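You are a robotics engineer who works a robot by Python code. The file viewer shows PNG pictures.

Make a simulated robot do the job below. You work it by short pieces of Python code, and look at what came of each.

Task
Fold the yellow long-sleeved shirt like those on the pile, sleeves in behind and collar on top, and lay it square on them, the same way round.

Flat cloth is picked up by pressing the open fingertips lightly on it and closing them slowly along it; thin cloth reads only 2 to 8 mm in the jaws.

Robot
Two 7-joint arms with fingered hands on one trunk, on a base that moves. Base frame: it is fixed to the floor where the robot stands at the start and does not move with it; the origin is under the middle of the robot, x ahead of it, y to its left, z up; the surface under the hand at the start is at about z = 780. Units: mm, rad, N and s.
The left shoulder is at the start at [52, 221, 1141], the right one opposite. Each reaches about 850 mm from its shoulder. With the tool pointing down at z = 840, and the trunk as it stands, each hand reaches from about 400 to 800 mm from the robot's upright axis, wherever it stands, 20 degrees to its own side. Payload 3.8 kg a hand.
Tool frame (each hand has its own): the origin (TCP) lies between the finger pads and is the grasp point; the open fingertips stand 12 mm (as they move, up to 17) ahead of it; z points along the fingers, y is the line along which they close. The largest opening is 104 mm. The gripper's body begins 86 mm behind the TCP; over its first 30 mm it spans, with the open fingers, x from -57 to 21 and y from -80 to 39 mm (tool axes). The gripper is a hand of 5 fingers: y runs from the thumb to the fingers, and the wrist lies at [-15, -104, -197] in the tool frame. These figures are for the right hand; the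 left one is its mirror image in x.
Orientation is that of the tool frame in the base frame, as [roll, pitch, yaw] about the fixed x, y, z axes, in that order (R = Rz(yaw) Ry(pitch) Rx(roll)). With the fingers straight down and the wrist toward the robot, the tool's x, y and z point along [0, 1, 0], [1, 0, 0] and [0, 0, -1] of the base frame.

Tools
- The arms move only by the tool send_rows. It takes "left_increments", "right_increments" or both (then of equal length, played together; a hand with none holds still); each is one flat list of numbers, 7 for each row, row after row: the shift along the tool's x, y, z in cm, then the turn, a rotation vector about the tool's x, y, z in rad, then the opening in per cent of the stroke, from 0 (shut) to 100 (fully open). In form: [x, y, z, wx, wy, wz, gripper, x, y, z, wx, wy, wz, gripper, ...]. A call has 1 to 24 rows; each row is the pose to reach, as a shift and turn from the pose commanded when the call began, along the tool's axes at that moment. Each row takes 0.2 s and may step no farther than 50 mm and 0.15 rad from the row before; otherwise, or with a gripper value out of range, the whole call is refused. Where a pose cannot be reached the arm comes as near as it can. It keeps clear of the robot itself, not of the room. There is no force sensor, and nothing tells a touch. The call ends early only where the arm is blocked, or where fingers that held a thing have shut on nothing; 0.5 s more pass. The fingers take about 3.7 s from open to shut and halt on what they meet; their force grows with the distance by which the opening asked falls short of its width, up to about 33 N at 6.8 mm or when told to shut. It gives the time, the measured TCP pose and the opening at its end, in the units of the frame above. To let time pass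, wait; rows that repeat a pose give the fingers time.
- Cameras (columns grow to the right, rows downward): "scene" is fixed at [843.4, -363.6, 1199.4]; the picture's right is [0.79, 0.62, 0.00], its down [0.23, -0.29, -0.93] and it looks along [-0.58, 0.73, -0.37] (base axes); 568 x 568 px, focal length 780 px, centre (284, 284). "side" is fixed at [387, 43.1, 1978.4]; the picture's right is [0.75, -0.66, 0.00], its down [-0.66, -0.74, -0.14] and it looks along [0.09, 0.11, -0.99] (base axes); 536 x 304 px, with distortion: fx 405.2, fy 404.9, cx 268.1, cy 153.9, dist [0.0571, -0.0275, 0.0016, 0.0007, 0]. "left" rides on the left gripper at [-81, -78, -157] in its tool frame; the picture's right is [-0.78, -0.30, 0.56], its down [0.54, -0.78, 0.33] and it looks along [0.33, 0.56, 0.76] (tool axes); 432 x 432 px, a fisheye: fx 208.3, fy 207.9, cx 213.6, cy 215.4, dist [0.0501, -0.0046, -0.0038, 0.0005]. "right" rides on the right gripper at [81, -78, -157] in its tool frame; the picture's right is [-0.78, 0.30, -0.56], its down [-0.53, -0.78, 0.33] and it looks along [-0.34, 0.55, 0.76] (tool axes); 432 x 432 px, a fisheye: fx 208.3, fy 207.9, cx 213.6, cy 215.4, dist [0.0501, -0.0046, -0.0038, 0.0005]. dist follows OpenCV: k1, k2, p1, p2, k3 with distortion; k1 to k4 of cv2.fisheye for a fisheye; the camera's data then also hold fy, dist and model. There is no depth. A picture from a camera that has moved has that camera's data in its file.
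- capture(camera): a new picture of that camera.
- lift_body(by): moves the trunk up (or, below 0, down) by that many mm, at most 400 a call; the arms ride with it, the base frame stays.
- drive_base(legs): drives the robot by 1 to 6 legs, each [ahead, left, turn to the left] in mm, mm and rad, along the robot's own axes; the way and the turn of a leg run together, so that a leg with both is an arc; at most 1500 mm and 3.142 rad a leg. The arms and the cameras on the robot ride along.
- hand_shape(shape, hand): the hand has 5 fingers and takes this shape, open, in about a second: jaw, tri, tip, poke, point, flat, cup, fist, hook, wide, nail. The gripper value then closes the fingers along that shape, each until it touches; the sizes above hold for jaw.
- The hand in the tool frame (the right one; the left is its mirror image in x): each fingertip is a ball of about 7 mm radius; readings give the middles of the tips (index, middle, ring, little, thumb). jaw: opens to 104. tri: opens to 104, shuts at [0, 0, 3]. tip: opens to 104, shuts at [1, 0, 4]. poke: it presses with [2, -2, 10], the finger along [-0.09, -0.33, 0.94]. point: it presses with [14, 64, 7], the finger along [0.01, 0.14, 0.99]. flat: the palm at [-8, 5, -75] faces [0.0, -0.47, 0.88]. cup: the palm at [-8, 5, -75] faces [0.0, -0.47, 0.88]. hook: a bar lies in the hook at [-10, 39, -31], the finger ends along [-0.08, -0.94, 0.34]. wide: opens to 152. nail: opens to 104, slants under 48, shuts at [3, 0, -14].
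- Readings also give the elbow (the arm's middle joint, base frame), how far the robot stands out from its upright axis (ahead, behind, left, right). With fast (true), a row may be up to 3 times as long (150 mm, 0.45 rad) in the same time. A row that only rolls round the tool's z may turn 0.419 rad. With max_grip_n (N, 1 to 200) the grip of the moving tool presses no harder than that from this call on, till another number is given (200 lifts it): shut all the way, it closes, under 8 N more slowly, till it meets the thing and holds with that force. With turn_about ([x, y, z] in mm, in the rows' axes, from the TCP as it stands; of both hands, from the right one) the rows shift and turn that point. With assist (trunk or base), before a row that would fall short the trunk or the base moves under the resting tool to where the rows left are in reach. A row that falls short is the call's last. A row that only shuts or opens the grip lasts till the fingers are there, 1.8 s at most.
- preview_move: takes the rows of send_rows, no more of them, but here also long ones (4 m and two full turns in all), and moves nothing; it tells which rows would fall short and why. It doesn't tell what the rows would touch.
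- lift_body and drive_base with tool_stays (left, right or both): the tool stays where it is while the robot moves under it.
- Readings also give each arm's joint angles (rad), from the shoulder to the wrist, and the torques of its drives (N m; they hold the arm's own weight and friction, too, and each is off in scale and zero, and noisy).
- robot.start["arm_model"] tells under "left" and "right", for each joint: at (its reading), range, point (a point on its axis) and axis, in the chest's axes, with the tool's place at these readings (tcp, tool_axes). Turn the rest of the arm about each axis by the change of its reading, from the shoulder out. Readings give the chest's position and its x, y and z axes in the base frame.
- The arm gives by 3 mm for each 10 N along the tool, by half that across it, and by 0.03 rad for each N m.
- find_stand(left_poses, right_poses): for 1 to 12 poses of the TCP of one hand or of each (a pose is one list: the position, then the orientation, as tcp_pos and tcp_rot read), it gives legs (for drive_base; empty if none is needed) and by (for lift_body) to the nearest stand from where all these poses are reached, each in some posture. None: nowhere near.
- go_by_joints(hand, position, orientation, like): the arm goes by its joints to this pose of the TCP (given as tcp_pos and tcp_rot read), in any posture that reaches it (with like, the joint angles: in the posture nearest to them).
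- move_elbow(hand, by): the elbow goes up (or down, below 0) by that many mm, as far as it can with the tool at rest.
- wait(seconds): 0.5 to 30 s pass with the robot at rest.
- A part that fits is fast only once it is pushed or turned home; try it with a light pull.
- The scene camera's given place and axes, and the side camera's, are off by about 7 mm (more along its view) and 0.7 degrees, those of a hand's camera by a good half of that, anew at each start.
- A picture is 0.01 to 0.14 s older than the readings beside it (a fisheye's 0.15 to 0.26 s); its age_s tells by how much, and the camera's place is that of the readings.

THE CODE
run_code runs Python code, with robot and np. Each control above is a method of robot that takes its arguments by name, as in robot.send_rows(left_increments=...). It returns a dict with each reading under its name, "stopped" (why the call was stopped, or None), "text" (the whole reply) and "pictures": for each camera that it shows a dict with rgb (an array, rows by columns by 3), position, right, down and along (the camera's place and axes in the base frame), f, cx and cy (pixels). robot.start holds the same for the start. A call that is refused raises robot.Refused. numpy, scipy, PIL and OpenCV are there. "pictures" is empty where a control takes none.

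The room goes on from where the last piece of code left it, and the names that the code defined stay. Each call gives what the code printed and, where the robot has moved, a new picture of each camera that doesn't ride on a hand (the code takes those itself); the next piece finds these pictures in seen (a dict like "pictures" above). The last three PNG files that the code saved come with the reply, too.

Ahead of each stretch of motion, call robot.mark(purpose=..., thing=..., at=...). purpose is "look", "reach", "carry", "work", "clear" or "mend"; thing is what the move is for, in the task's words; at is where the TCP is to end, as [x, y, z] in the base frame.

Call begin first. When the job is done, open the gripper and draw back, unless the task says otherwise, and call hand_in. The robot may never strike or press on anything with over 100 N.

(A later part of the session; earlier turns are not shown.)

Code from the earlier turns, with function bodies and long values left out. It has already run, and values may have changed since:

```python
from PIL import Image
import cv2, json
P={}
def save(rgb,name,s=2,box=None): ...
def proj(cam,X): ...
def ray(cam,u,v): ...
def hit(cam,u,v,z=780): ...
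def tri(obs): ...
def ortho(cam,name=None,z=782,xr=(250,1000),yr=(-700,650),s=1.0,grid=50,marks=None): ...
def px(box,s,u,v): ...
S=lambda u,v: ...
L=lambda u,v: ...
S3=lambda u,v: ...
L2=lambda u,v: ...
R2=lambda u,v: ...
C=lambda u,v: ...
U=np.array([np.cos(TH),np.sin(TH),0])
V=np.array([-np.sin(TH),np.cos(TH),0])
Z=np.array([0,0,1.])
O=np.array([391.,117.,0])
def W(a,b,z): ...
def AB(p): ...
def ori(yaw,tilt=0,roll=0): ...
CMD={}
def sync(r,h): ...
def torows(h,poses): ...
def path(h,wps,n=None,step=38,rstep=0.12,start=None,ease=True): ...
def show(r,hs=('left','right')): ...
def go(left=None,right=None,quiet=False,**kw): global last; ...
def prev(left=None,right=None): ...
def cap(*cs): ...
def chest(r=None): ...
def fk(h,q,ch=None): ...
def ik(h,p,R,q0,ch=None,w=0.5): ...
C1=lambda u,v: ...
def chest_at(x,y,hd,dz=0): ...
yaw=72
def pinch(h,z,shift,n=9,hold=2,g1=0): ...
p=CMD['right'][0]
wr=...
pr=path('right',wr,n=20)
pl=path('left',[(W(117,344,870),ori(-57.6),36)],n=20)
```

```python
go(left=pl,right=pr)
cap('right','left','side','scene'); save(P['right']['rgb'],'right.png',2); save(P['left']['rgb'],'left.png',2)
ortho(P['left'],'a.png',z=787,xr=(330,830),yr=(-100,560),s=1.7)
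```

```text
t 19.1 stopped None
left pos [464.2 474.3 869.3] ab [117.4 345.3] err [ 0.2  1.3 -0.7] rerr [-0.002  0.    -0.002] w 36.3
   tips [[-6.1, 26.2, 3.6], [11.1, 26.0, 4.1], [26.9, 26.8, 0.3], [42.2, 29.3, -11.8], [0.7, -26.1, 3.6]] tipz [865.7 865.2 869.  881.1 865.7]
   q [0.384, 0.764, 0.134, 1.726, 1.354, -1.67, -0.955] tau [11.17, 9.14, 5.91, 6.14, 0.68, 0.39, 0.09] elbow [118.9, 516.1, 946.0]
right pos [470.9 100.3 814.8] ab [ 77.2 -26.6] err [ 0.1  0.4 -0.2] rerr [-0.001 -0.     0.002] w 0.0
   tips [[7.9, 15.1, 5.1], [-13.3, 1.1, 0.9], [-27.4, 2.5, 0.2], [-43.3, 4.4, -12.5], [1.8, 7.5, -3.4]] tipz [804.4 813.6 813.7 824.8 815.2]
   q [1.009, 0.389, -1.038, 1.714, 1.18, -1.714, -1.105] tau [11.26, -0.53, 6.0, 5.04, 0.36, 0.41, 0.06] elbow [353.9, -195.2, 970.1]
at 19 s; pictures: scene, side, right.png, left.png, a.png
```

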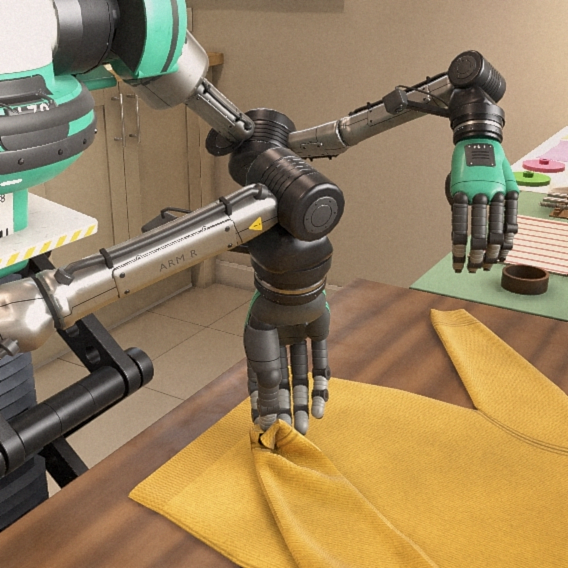

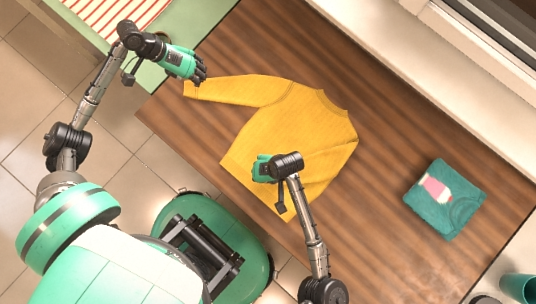

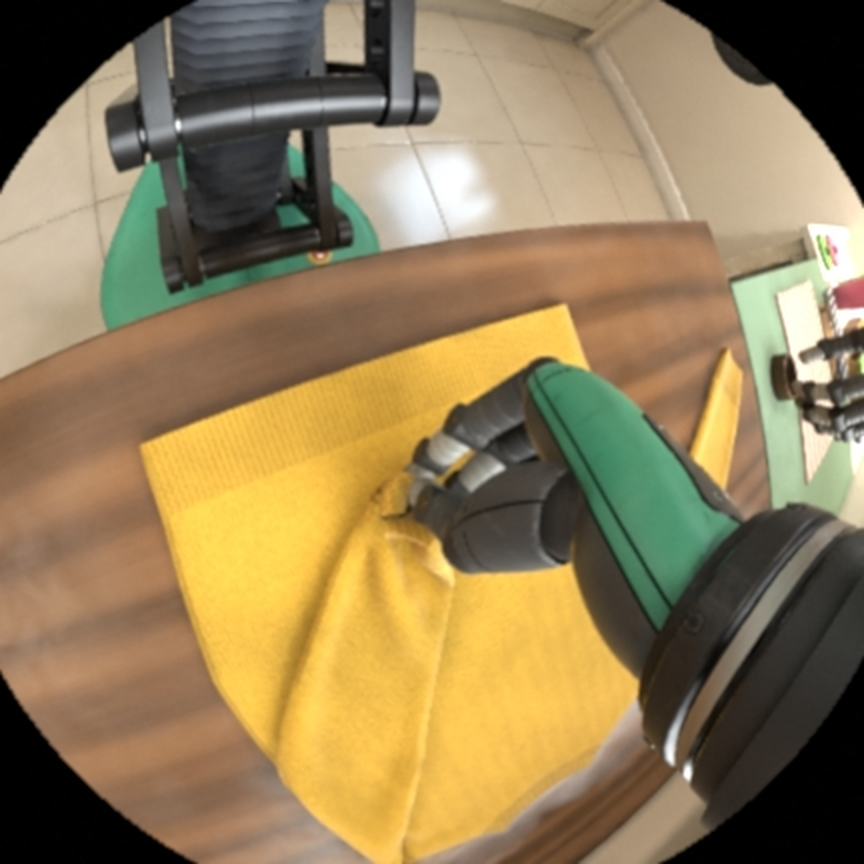

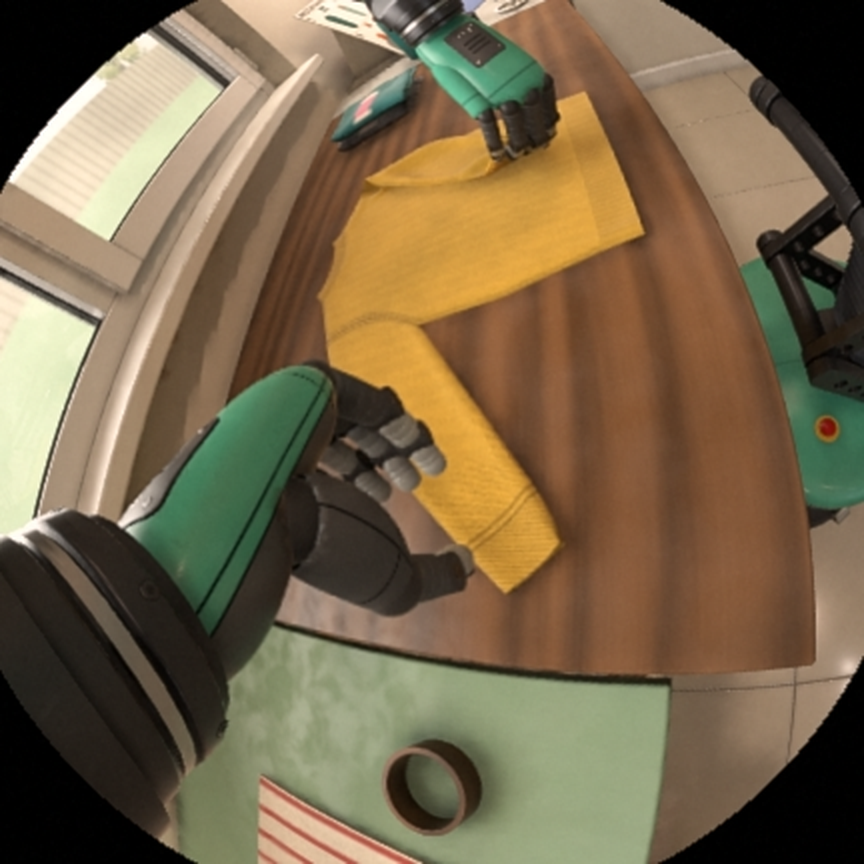

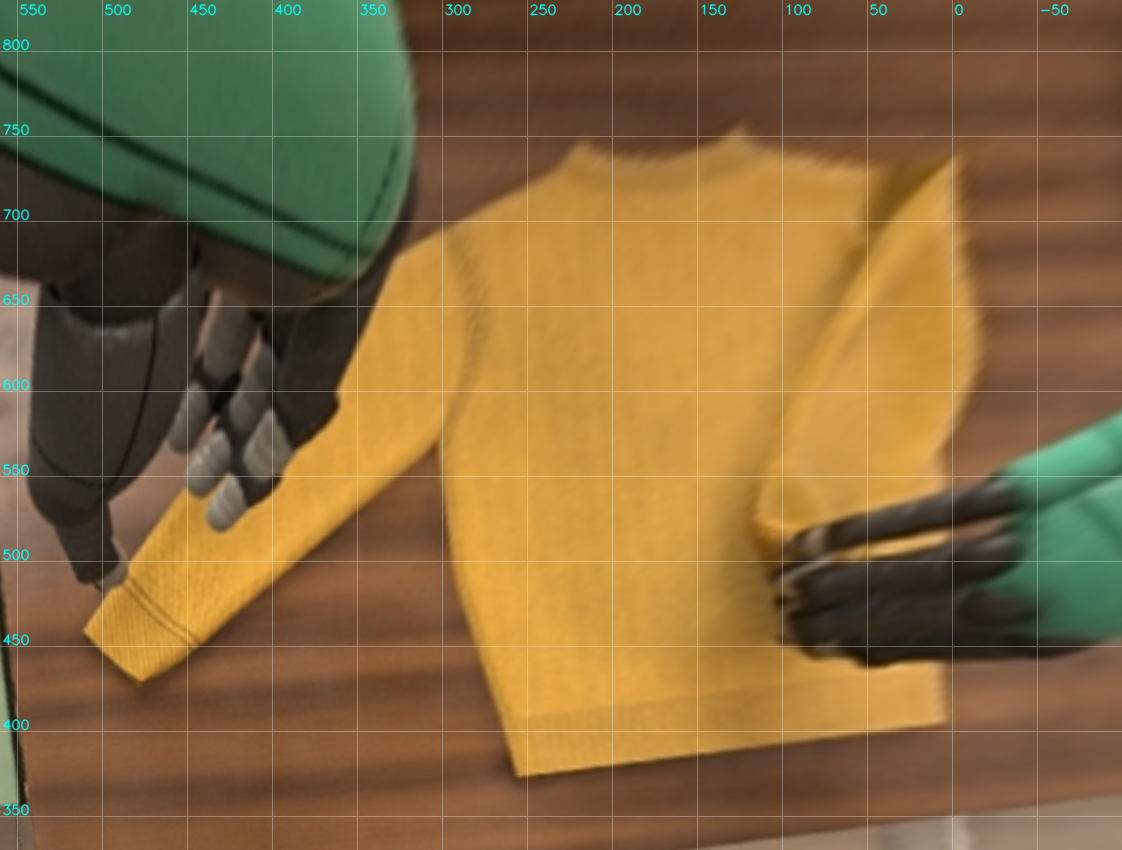

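```python
robot.mark(purpose='clear',thing='right sleeve of the yellow shirt',at=[float(x) for x in W(250,-185,900)])
p,R,g=CMD['right']
op=[(p+[0,0,-2+0.5*i],R,g) for i,g in enumerate([8,14,20,26,32,36])]
pr=op+path('right',[(W(70,-20,860),ori(130,-18),40),(W(160,-110,905),ori(112,-6),45),(W(250,-185,900),ori(97),45)],n=14,start=op[-1])
gL=np.array([460.,469.,793.])
pl=path('left',[(gL+[0,0,20],ori(-57.6),36),(gL+[0,0,7],ori(-57.6),36)],n=10)
go(left=[tuple(CMD['left'])]*10+pl,right=pr)
cap('right','left','side','scene'); save(P['right']['rgb'],'right.png',2); save(P['left']['rgb'],'left.png',4,(130,170,330,370))
ortho(P['side'],'a.png',z=787,xr=(330,830),yr=(-100,560),s=1.7)
```

```text
t 25.2 stopped None
left pos [460.3 469.  799. ] ab [112.9 340.5] err [ 0.3  0.  -1. ] rerr [-0.002  0.    -0.004] w 36.5
   tips [[-6.1, 26.2, 3.6], [11.1, 26.0, 4.1], [26.9, 26.8, 0.3], [42.2, 29.3, -11.8], [0.7, -26.1, 3.6]] tipz [795.4 794.9 798.7 810.8 795.4]
   q [0.278, 0.712, 0.11, 1.674, 1.295, -1.548, -1.065] tau [11.07, 8.59, 5.75, 6.72, 0.78, 0.29, 0.06] elbow [101.1, 500.9, 927.9]
right pos [662.4 -35.3 899.3] ab [ 250.2 -185.1] err [ 0.2 -0.1 -0.7] rerr [-0.001 -0.002  0.002] w 45.3
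   tips [[6.6, 30.2, 3.8], [-11.1, 29.5, 4.1], [-27.0, 31.3, -0.8], [-43.2, 33.5, -11.8], [0.1, -30.5, 2.8]] tipz [895.5 895.2 900.2 911.2 896.5]
   q [1.197, 0.476, -0.613, 1.033, 1.422, -1.66, -1.237] tau [15.49, 1.13, 5.0, 5.09, 0.89, 0.42, 0.02] elbow [379.0, -224.1, 1028.9]
at 25 s; pictures: scene, side, right.png, left.png, a.png
```

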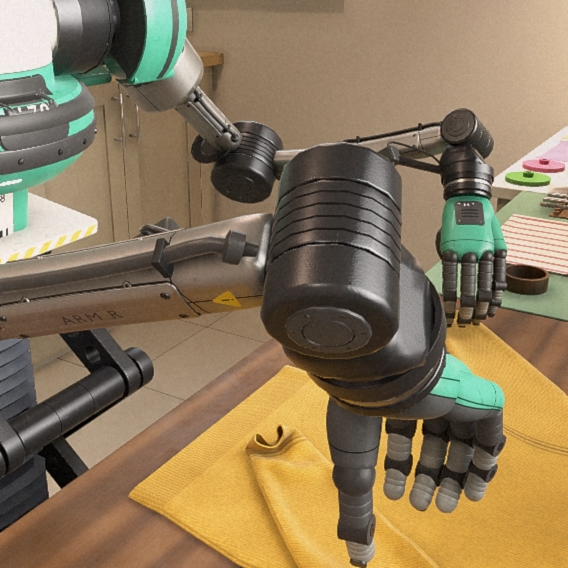

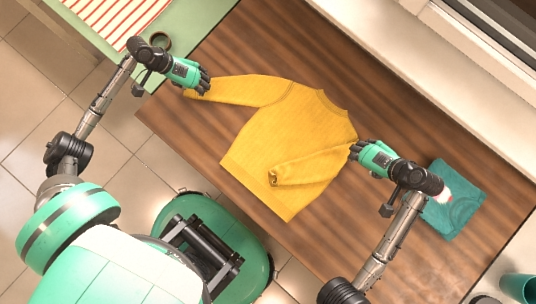

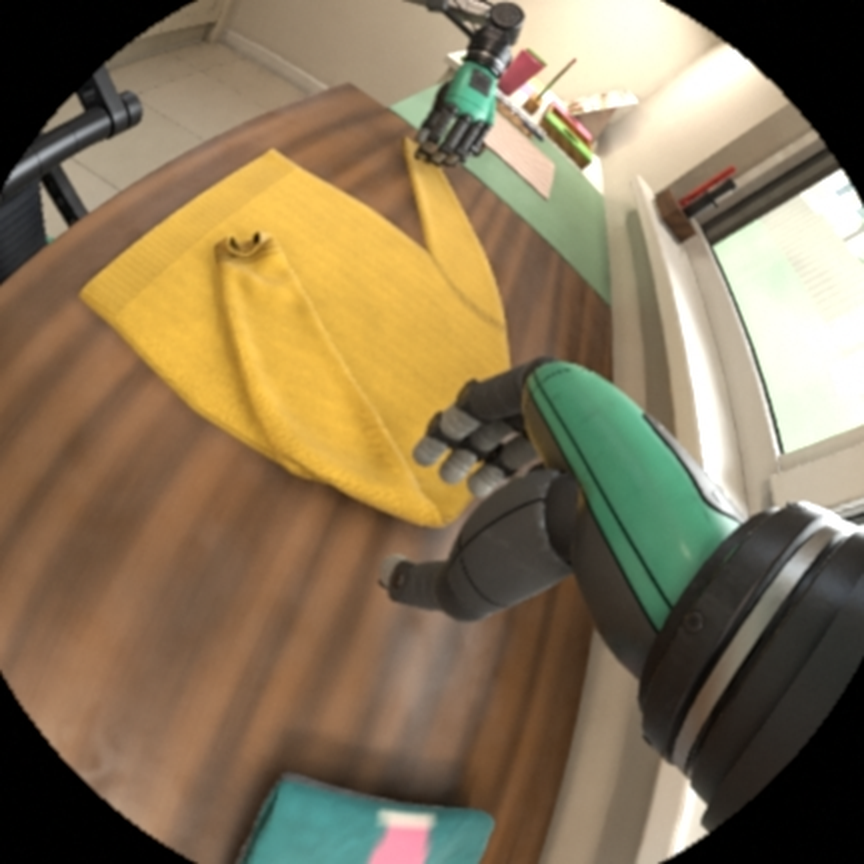

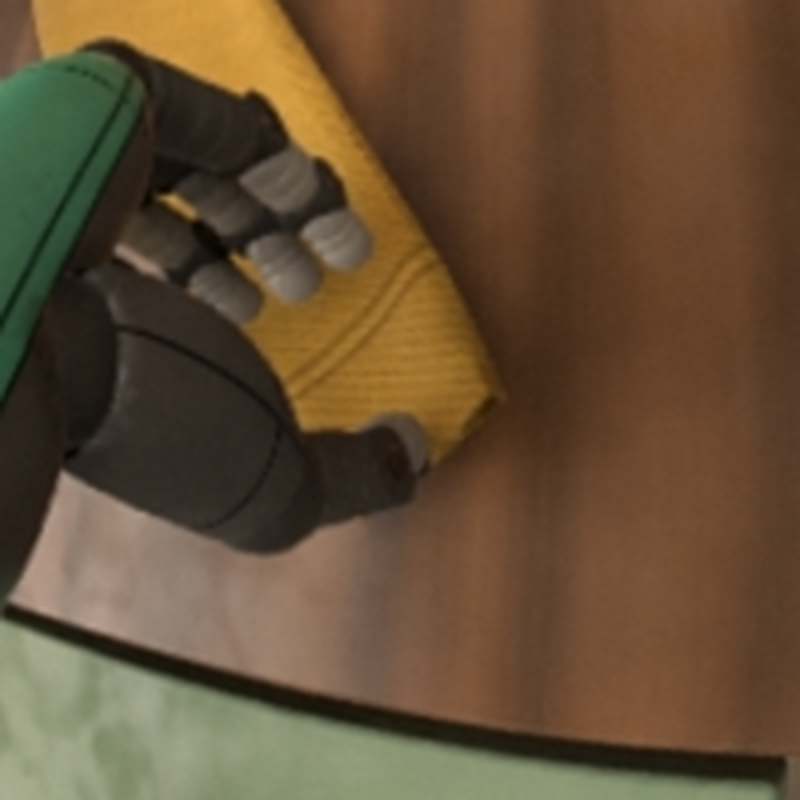

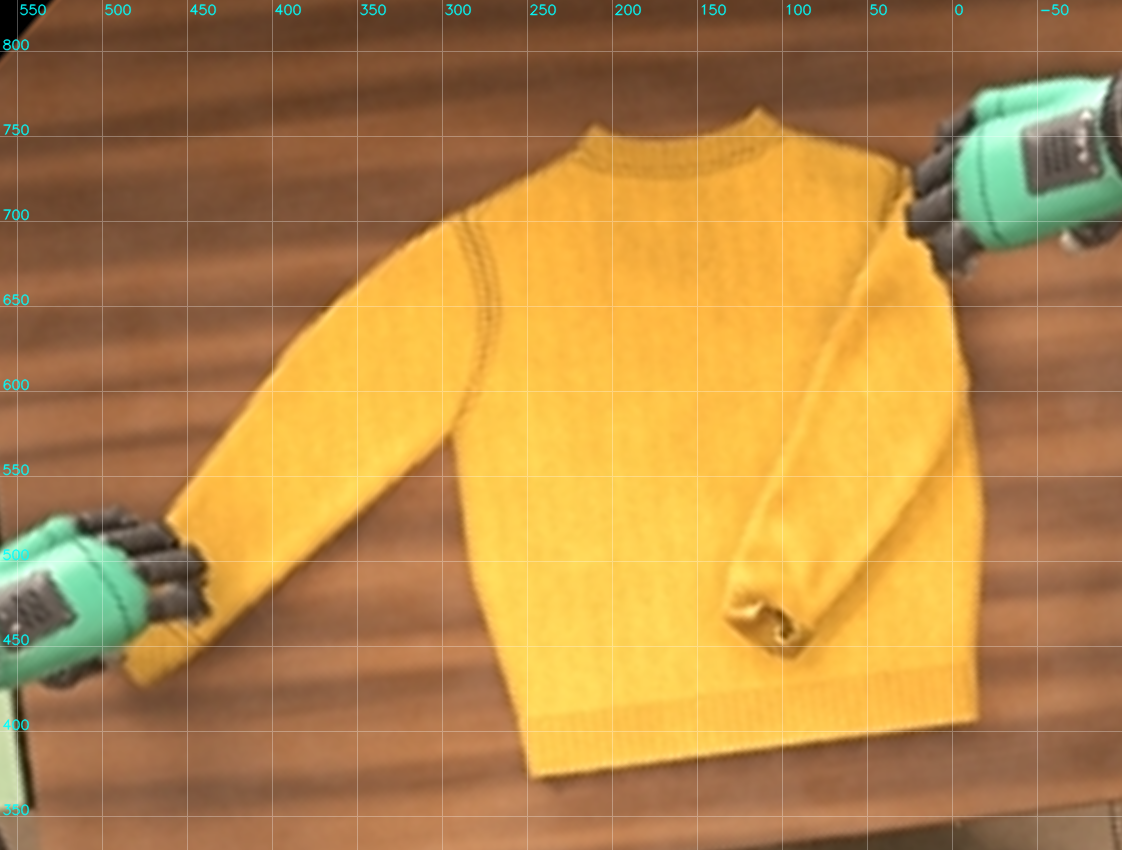

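```python
robot.mark(purpose='reach',thing='left cuff of the yellow shirt',at=[467,457,794])
go(left=[(np.array([460,469.5,z]),ori(-57.6),36) for z in (796,792.5)])
go(left=pinch('left',793,14),max_grip_n=12)
robot.mark(purpose='work',thing='left sleeve of the yellow shirt',at=[float(x) for x in W(76,30,812)])
p=CMD['left'][0]
go(left=path('left',[(p+[3,-12,40],ori(-60.6),0)],n=4))
cap('left'); save(P['left']['rgb'],'left.png',4,(130,170,330,370))
```

```text
t 25.8 stopped None
left pos [460.  470.  792.4] ab [112.7 341.6] err [ 0.   0.5 -0.1] rerr [-0.002  0.    -0.004] w 36.5
   tips [[-6.1, 26.2, 3.6], [11.1, 26.0, 4.1], [26.9, 26.8, 0.3], [42.2, 29.3, -11.8], [0.7, -26.1, 3.6]] tipz [788.8 788.3 792.1 804.2 788.8]
   q [0.271, 0.709, 0.106, 1.663, 1.292, -1.538, -1.08] tau [10.76, 8.46, 5.0, 5.86, 0.52, 0.33, 0.06] elbow [100.1, 500.0, 926.9]
t 28.4 stopped None
left pos [468.1 458.3 792.3] ab [119.3 328.9] err [ 0.6  0.6 -0.7] rerr [-0.002  0.    -0.004] w 7.7
   tips [[-6.0, 11.0, 4.2], [11.2, 9.3, 2.8], [27.4, 6.3, -0.1], [42.8, 9.3, -11.2], [-0.6, -2.3, -0.1]] tipz [788.1 789.5 792.4 803.5 792.4]
   q [0.297, 0.693, 0.073, 1.665, 1.272, -1.529, -1.054] tau [10.83, 8.25, 5.42, 6.64, 0.75, 0.28, 0.05] elbow [106.1, 497.0, 925.1]
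t 29.7 stopped None
left pos [470.7 446.8 832. ] ab [120.4 317.2] err [ 0.2  1.1 -1. ] rerr [-0.002  0.002 -0.002] w 6.4
   tips [[-7.2, 12.0, 3.9], [10.6, 7.2, 2.5], [27.1, 6.0, -0.4], [42.7, 7.7, -12.6], [-0.6, -2.3, -0.1]] tipz [828.1 829.5 832.5 844.7 832.1]
   q [0.365, 0.716, 0.058, 1.716, 1.311, -1.609, -1.005] tau [11.6, 8.12, 5.8, 6.72, 0.82, 0.23, 0.07] elbow [119.0, 504.0, 933.1]
at 30 s; pictures: scene, side, left.png
```

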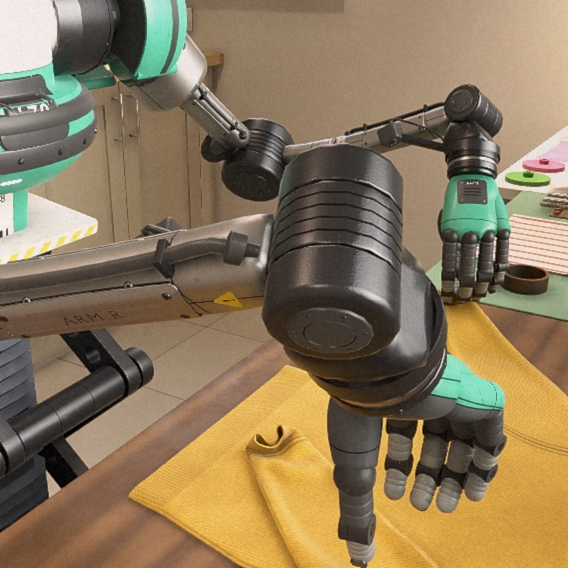

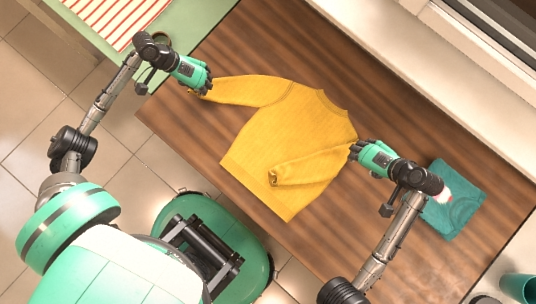

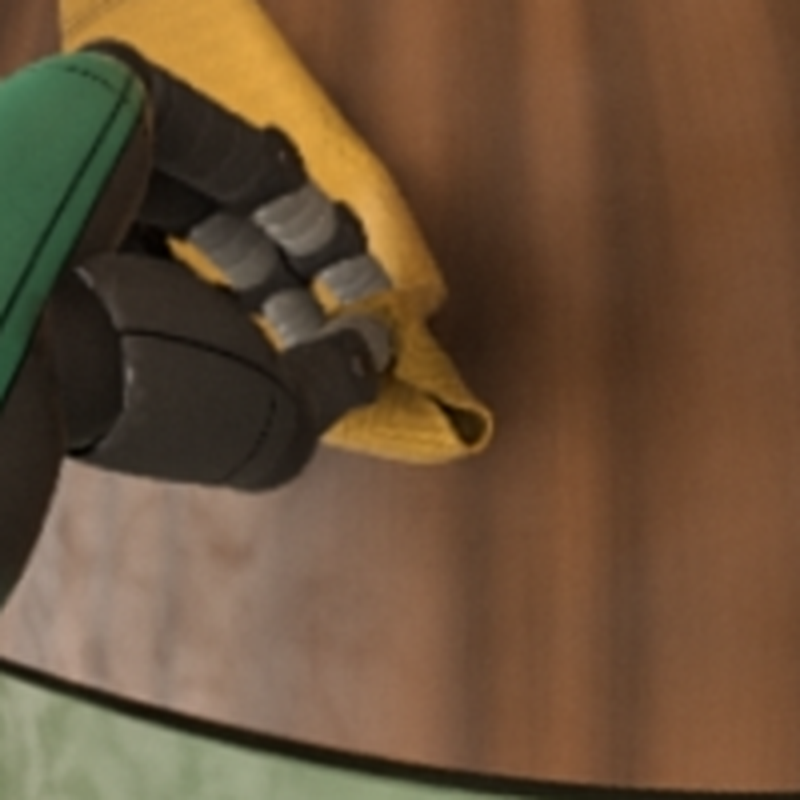

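```python
wl=[(W(115,268,890),ori(14.4-86,-2),0),(W(102,190,925),ori(14.4-100,-8),0),(W(89,112,905),ori(14.4-115,-14),0),(W(80,58,855),ori(14.4-127,-19),0),(W(75,30,812),ori(14.4-134,-22),0)]
pl=path('left',wl,n=20)
go(left=pl)
cap('right','left','side','scene'); save(P['right']['rgb'],'right.png',2); save(P['left']['rgb'],'left.png',2)
ortho(P['side'],'a.png',z=787,xr=(330,830),yr=(-100,400),s=1.9)
```

```text
t 36.2 stopped None
left pos [462.2 156.7 811.9] ab [75.6 30.5] err [ 0.6  0.5 -0.1] rerr [-0.003  0.002 -0.   ] w 5.9
   tips [[-7.2, 12.0, 3.9], [10.6, 7.2, 2.5], [27.1, 6.0, -0.4], [42.7, 7.7, -12.6], [-1.2, -0.7, 0.3]] tipz [803.8 806.9 810.1 820.8 811.9]
   q [1.009, 0.387, -1.047, 1.712, 1.18, -1.707, -1.101] tau [15.83, -1.36, 6.69, 4.75, 0.3, 0.17, 0.01] elbow [276.9, 416.0, 969.0]
at 36 s; pictures: scene, side, right.png, left.png, a.png
```

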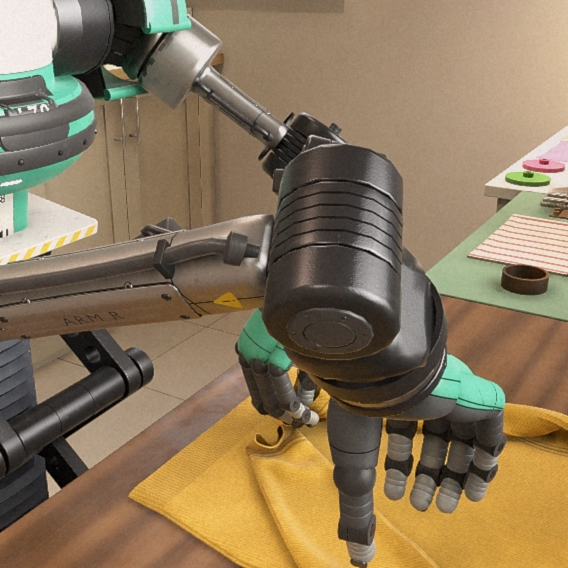

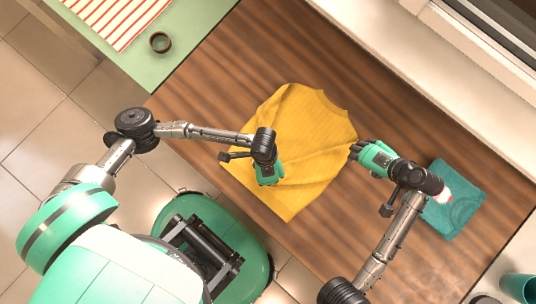

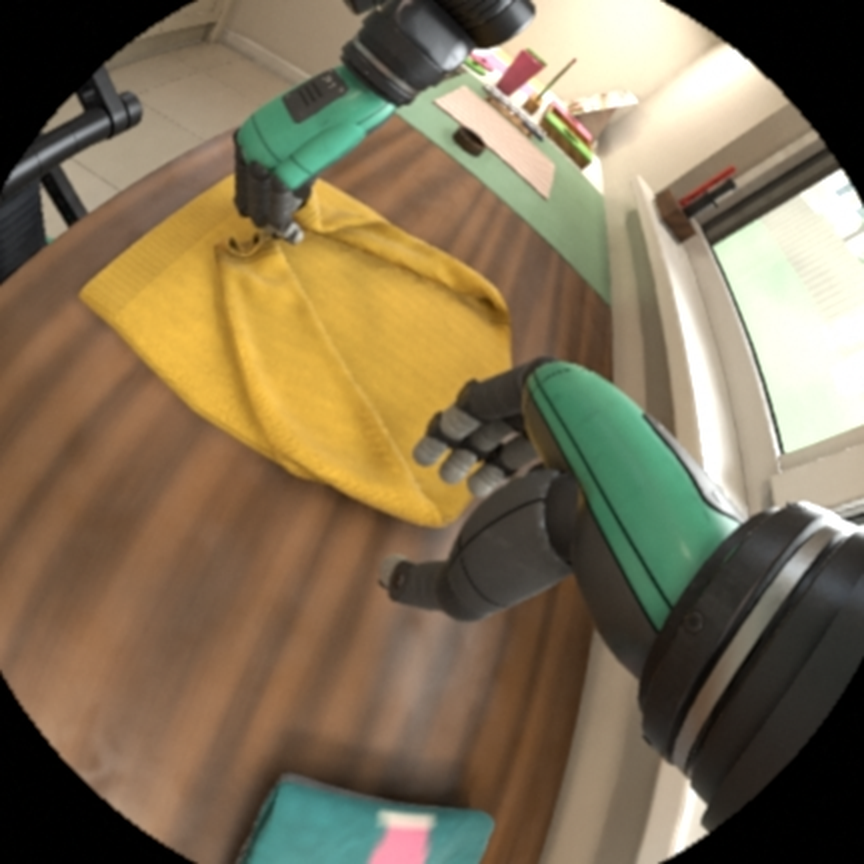

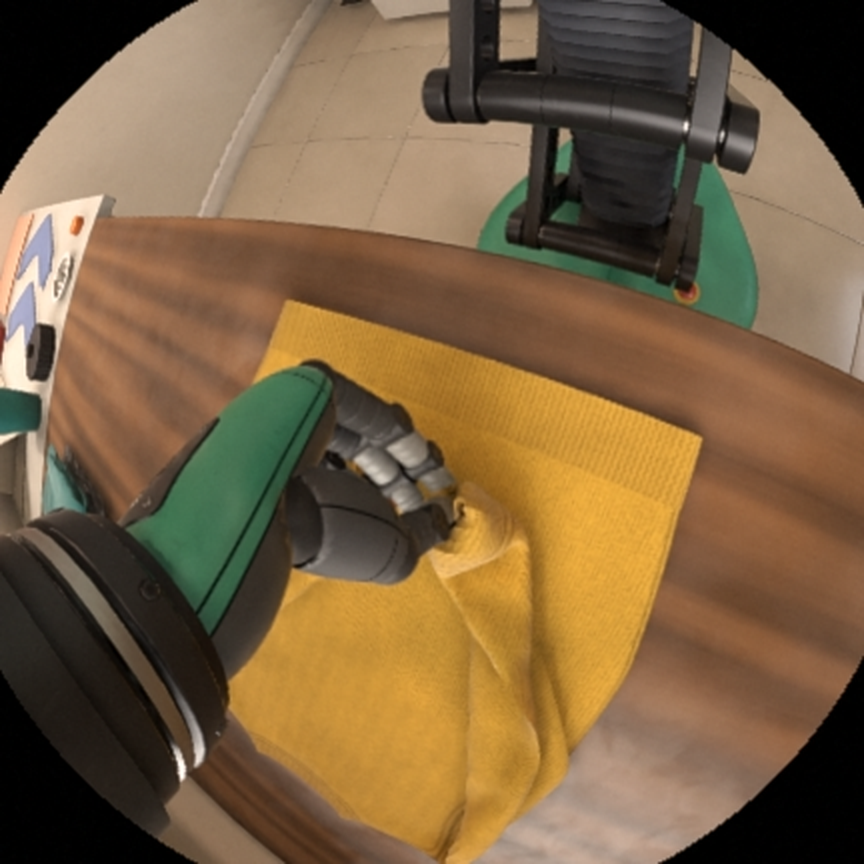

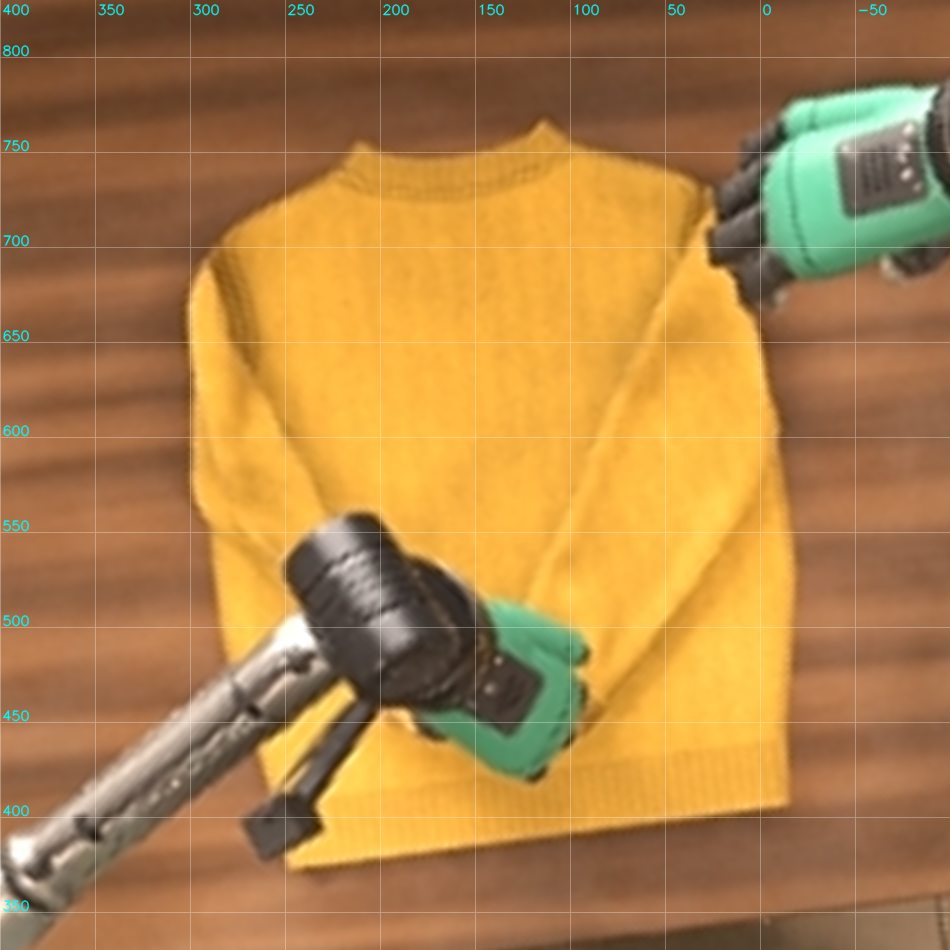

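```python
def orthoAB(cam,name=None,z=787,ar=(-60,420),br=(-220,220),s=2.0,grid=50,marks=None):
    aa=np.arange(ar[1],ar[0],-1/s); bb=np.arange(br[1],br[0],-1/s)
    B,A=np.meshgrid(bb,aa)
    X=O+A[...,None]*U+B[...,None]*V+z*Z
    uv=proj(cam,X).astype(np.float32)
    im=cv2.remap(np.ascontiguousarray(cam['rgb']).astype(np.uint8),uv[...,0],uv[...,1],cv2.INTER_CUBIC)
    raw=im.copy(); ov=im.copy()
    for a in range(int(np.ceil(ar[0]/grid)*grid),ar[1]+1,grid):
        r=int(round((ar[1]-a)*s)); cv2.line(ov,(0,r),(im.shape[1],r),(255,255,255),1); 
    for b in range(int(np.ceil(br[0]/grid)*grid),br[1]+1,grid):
        c=int(round((br[1]-b)*s)); cv2.line(ov,(c,0),(c,im.shape[0]),(255,255,255),1)
    im=cv2.addWeighted(ov,0.3,im,0.7,0)
    for a in range(int(np.ceil(ar[0]/grid)*grid),ar[1]+1,grid): cv2.putText(im,str(a),(2,int((ar[1]-a)*s)-2),0,0.45,(0,255,255),1,cv2.LINE_AA)
    for b in range(int(np.ceil(br[0]/grid)*grid),br[1]+1,grid): cv2.putText(im,str(b),(int((br[1]-b)*s)+2,14),0,0.45,(0,255,255),1,cv2.LINE_AA)
    if marks is not None:
        for m in marks: cv2.circle(im,(int(round((br[1]-m[1])*s)),int(round((ar[1]-m[0])*s))),3,(255,0,0),-1)
    if name: Image.fromarray(im).save(name)
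    return im
def sbs(name,*ims): 
    h=max(i.shape[0] for i in ims)
    Image.fromarray(np.hstack([np.pad(i,((0,h-i.shape[0]),(0,4),(0,0))) for i in ims])).save(name)
R=CMD['left'][1]
go(left=[(W(71,26,811),R,0),(W(66,21,809),R,0)],quiet=True)
robot.mark(purpose='clear',thing='left sleeve of the yellow shirt',at=[float(x) for x in W(40,-20,830)])
R2_=ori(14.4-134,-12)
op=[(W(66,21,809),R,10),(W(65,20,809),R,17),(W(62,18,808),ori(14.4-134,-18),22),(W(55,13,807),R2_,24),(W(46,7,806),ori(14.4-134,-6),24),(W(36,0,806),ori(14.4-133,-2),24),(W(28,-7,810),ori(14.4-130,0),24)]
go(left=op,quiet=True)
robot.mark(purpose='reach',thing='right side of the yellow shirt',at=[float(x) for x in W(55,-120,830)])
pl=path('left',[(W(28,-30,845),ori(14.4-120),22),(W(55,-120,840),ori(-82.8),22)],n=9)
pr=path('right',[(W(272,-135,845),ori(97.2),26)],n=9)
go(left=pl,right=pr)
cap('right','left','side','scene'); save(P['right']['rgb'],'right.png',2); save(P['left']['rgb'],'left.png',2)
sbs('a.png',*[orthoAB(P[c],s=1.6,br=(-200,180)) for c in ('side','left','right')])
```

```text
t 41.8 stopped None
left pos [461.5   5.1 840.2] ab [  55.9 -119.9] err [0.9 0.3 0.2] rerr [ 0.002 -0.005  0.005] w 24.9
   tips [[-5.9, 19.4, 3.4], [11.0, 18.1, 3.8], [27.0, 19.3, 0.1], [42.7, 22.2, -12.6], [-0.1, -20.4, 2.9]] tipz [836.8 836.3 839.9 852.6 837.3]
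   q [0.88, 0.178, -0.958, 1.709, 1.03, -1.379, -0.454] tau [14.37, -3.12, 5.76, 7.02, 0.33, 0.63, 0.0] elbow [270.1, 356.1, 935.0]
right pos [678.3  17.3 844.5] ab [ 272.5 -134.9] err [ 0.5  0.1 -0.5] rerr [-0.001 -0.     0.003] w 27.1
   tips [[5.4, 20.2, 4.1], [-10.7, 20.1, 4.1], [-27.3, 21.0, 0.5], [-41.6, 23.8, -11.7], [0.2, -20.7, 2.9]] tipz [840.4 840.4 844.  856.2 841.6]
   q [1.218, 0.314, -0.667, 0.813, 1.354, -1.536, -1.323] tau [15.6, 1.13, 4.64, 5.75, 0.8, 0.41, 0.08] elbow [389.0, -176.0, 1025.3]
at 42 s; pictures: scene, side, right.png, left.png, a.png
```

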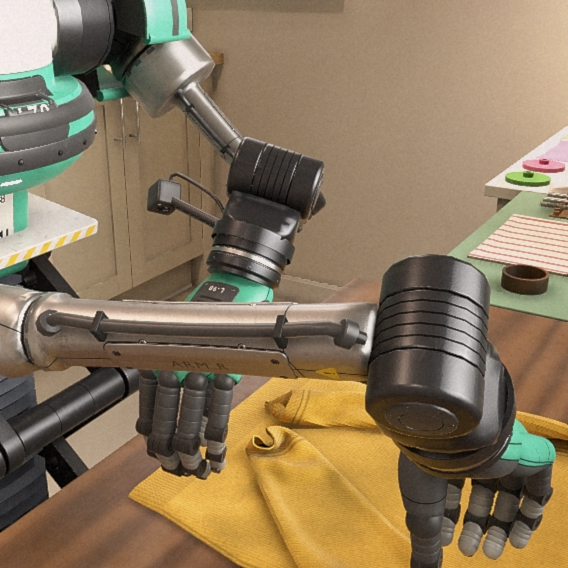

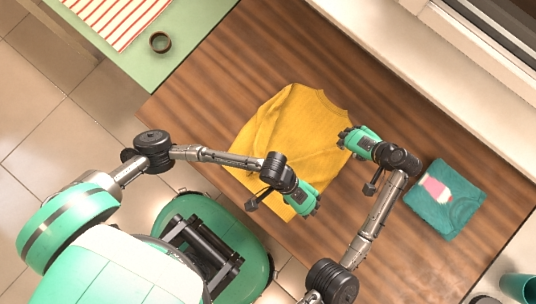

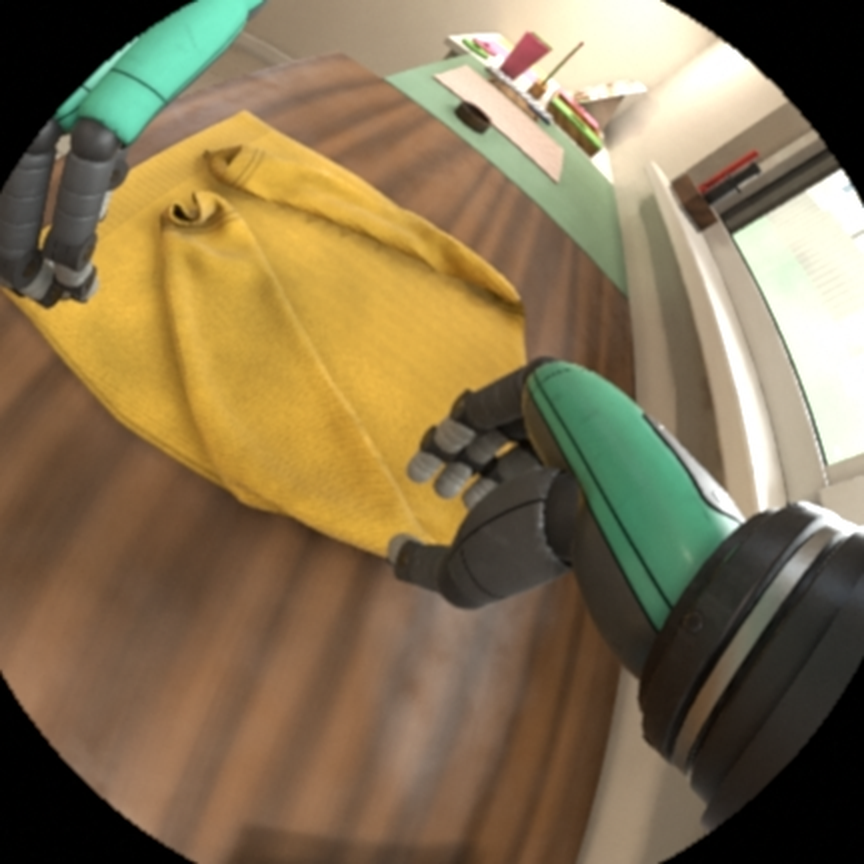

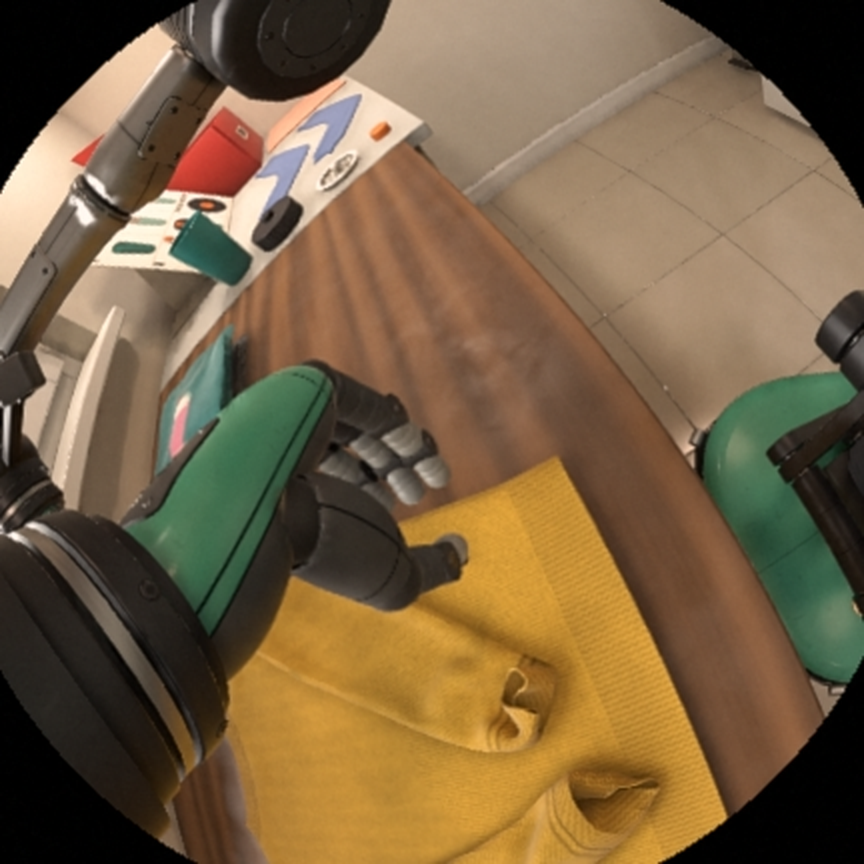

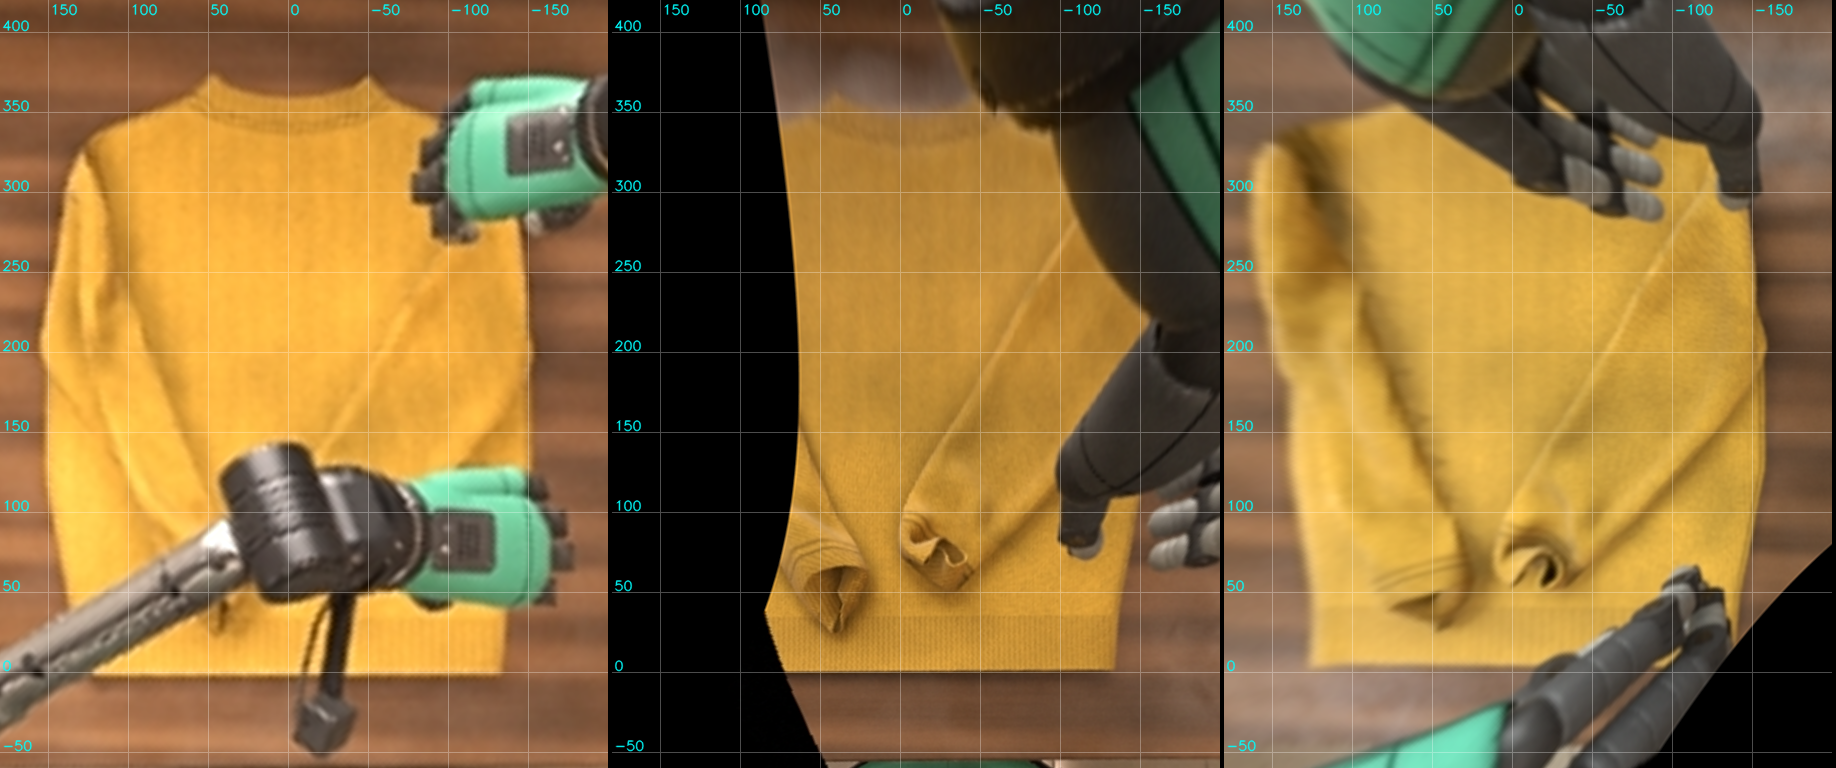

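```python
robot.mark(purpose='reach',thing='right side of the yellow shirt',at=[float(x) for x in W(55,-125,790)])
zl=[828,814,803,796,792,789.5]; zr=[833,819,808,800,796,793.5]
go(left=[(W(55,-125,z),ori(-82.8),22) for z in zl],right=[(W(272,-133,z),ori(97.2),26) for z in zr])
def hands(name='hands.png',box=(110,160,330,380),s=4):
    cap('left','right')
    ims=[np.array(Image.fromarray(P[c]['rgb'].astype(np.uint8)).crop(box).resize(((box[2]-box[0])*s,(box[3]-box[1])*s),Image.LANCZOS)) for c in ('left','right')]
    sbs(name,*ims)
hands()
```

```text
t 43.5 stopped None
left pos [461.2   0.8 791. ] ab [  55.1 -124.1] err [-0.   0.9  1.5] rerr [-0.    -0.002 -0.003] w 24.9
   tips [[-5.9, 19.4, 3.4], [11.0, 18.1, 3.8], [27.6, 17.5, 0.5], [43.5, 20.1, -11.8], [0.7, -20.1, 2.9]] tipz [787.6 787.2 790.5 802.7 788.1]
   q [0.817, 0.178, -1.0, 1.639, 0.983, -1.278, -0.513] tau [12.99, -3.71, 4.26, 5.46, 0.4, 0.31, 0.05] elbow [257.0, 354.1, 922.2]
right pos [677.7  19.7 795.2] ab [ 272.2 -132.5] err [0.2 0.6 1.7] rerr [-0.004 -0.002  0.003] w 27.3
   tips [[5.4, 20.2, 4.1], [-10.7, 20.8, 3.3], [-27.3, 21.0, 0.5], [-41.6, 23.8, -11.7], [0.2, -20.7, 2.9]] tipz [791.2 792.  794.8 807.1 792.2]
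   q [1.187, 0.267, -0.67, 0.689, 1.335, -1.461, -1.428] tau [13.5, 0.19, 2.78, 5.09, 0.4, 0.34, -0.07] elbow [387.1, -162.9, 1014.9]
at 43 s; pictures: scene, side, hands.png
```

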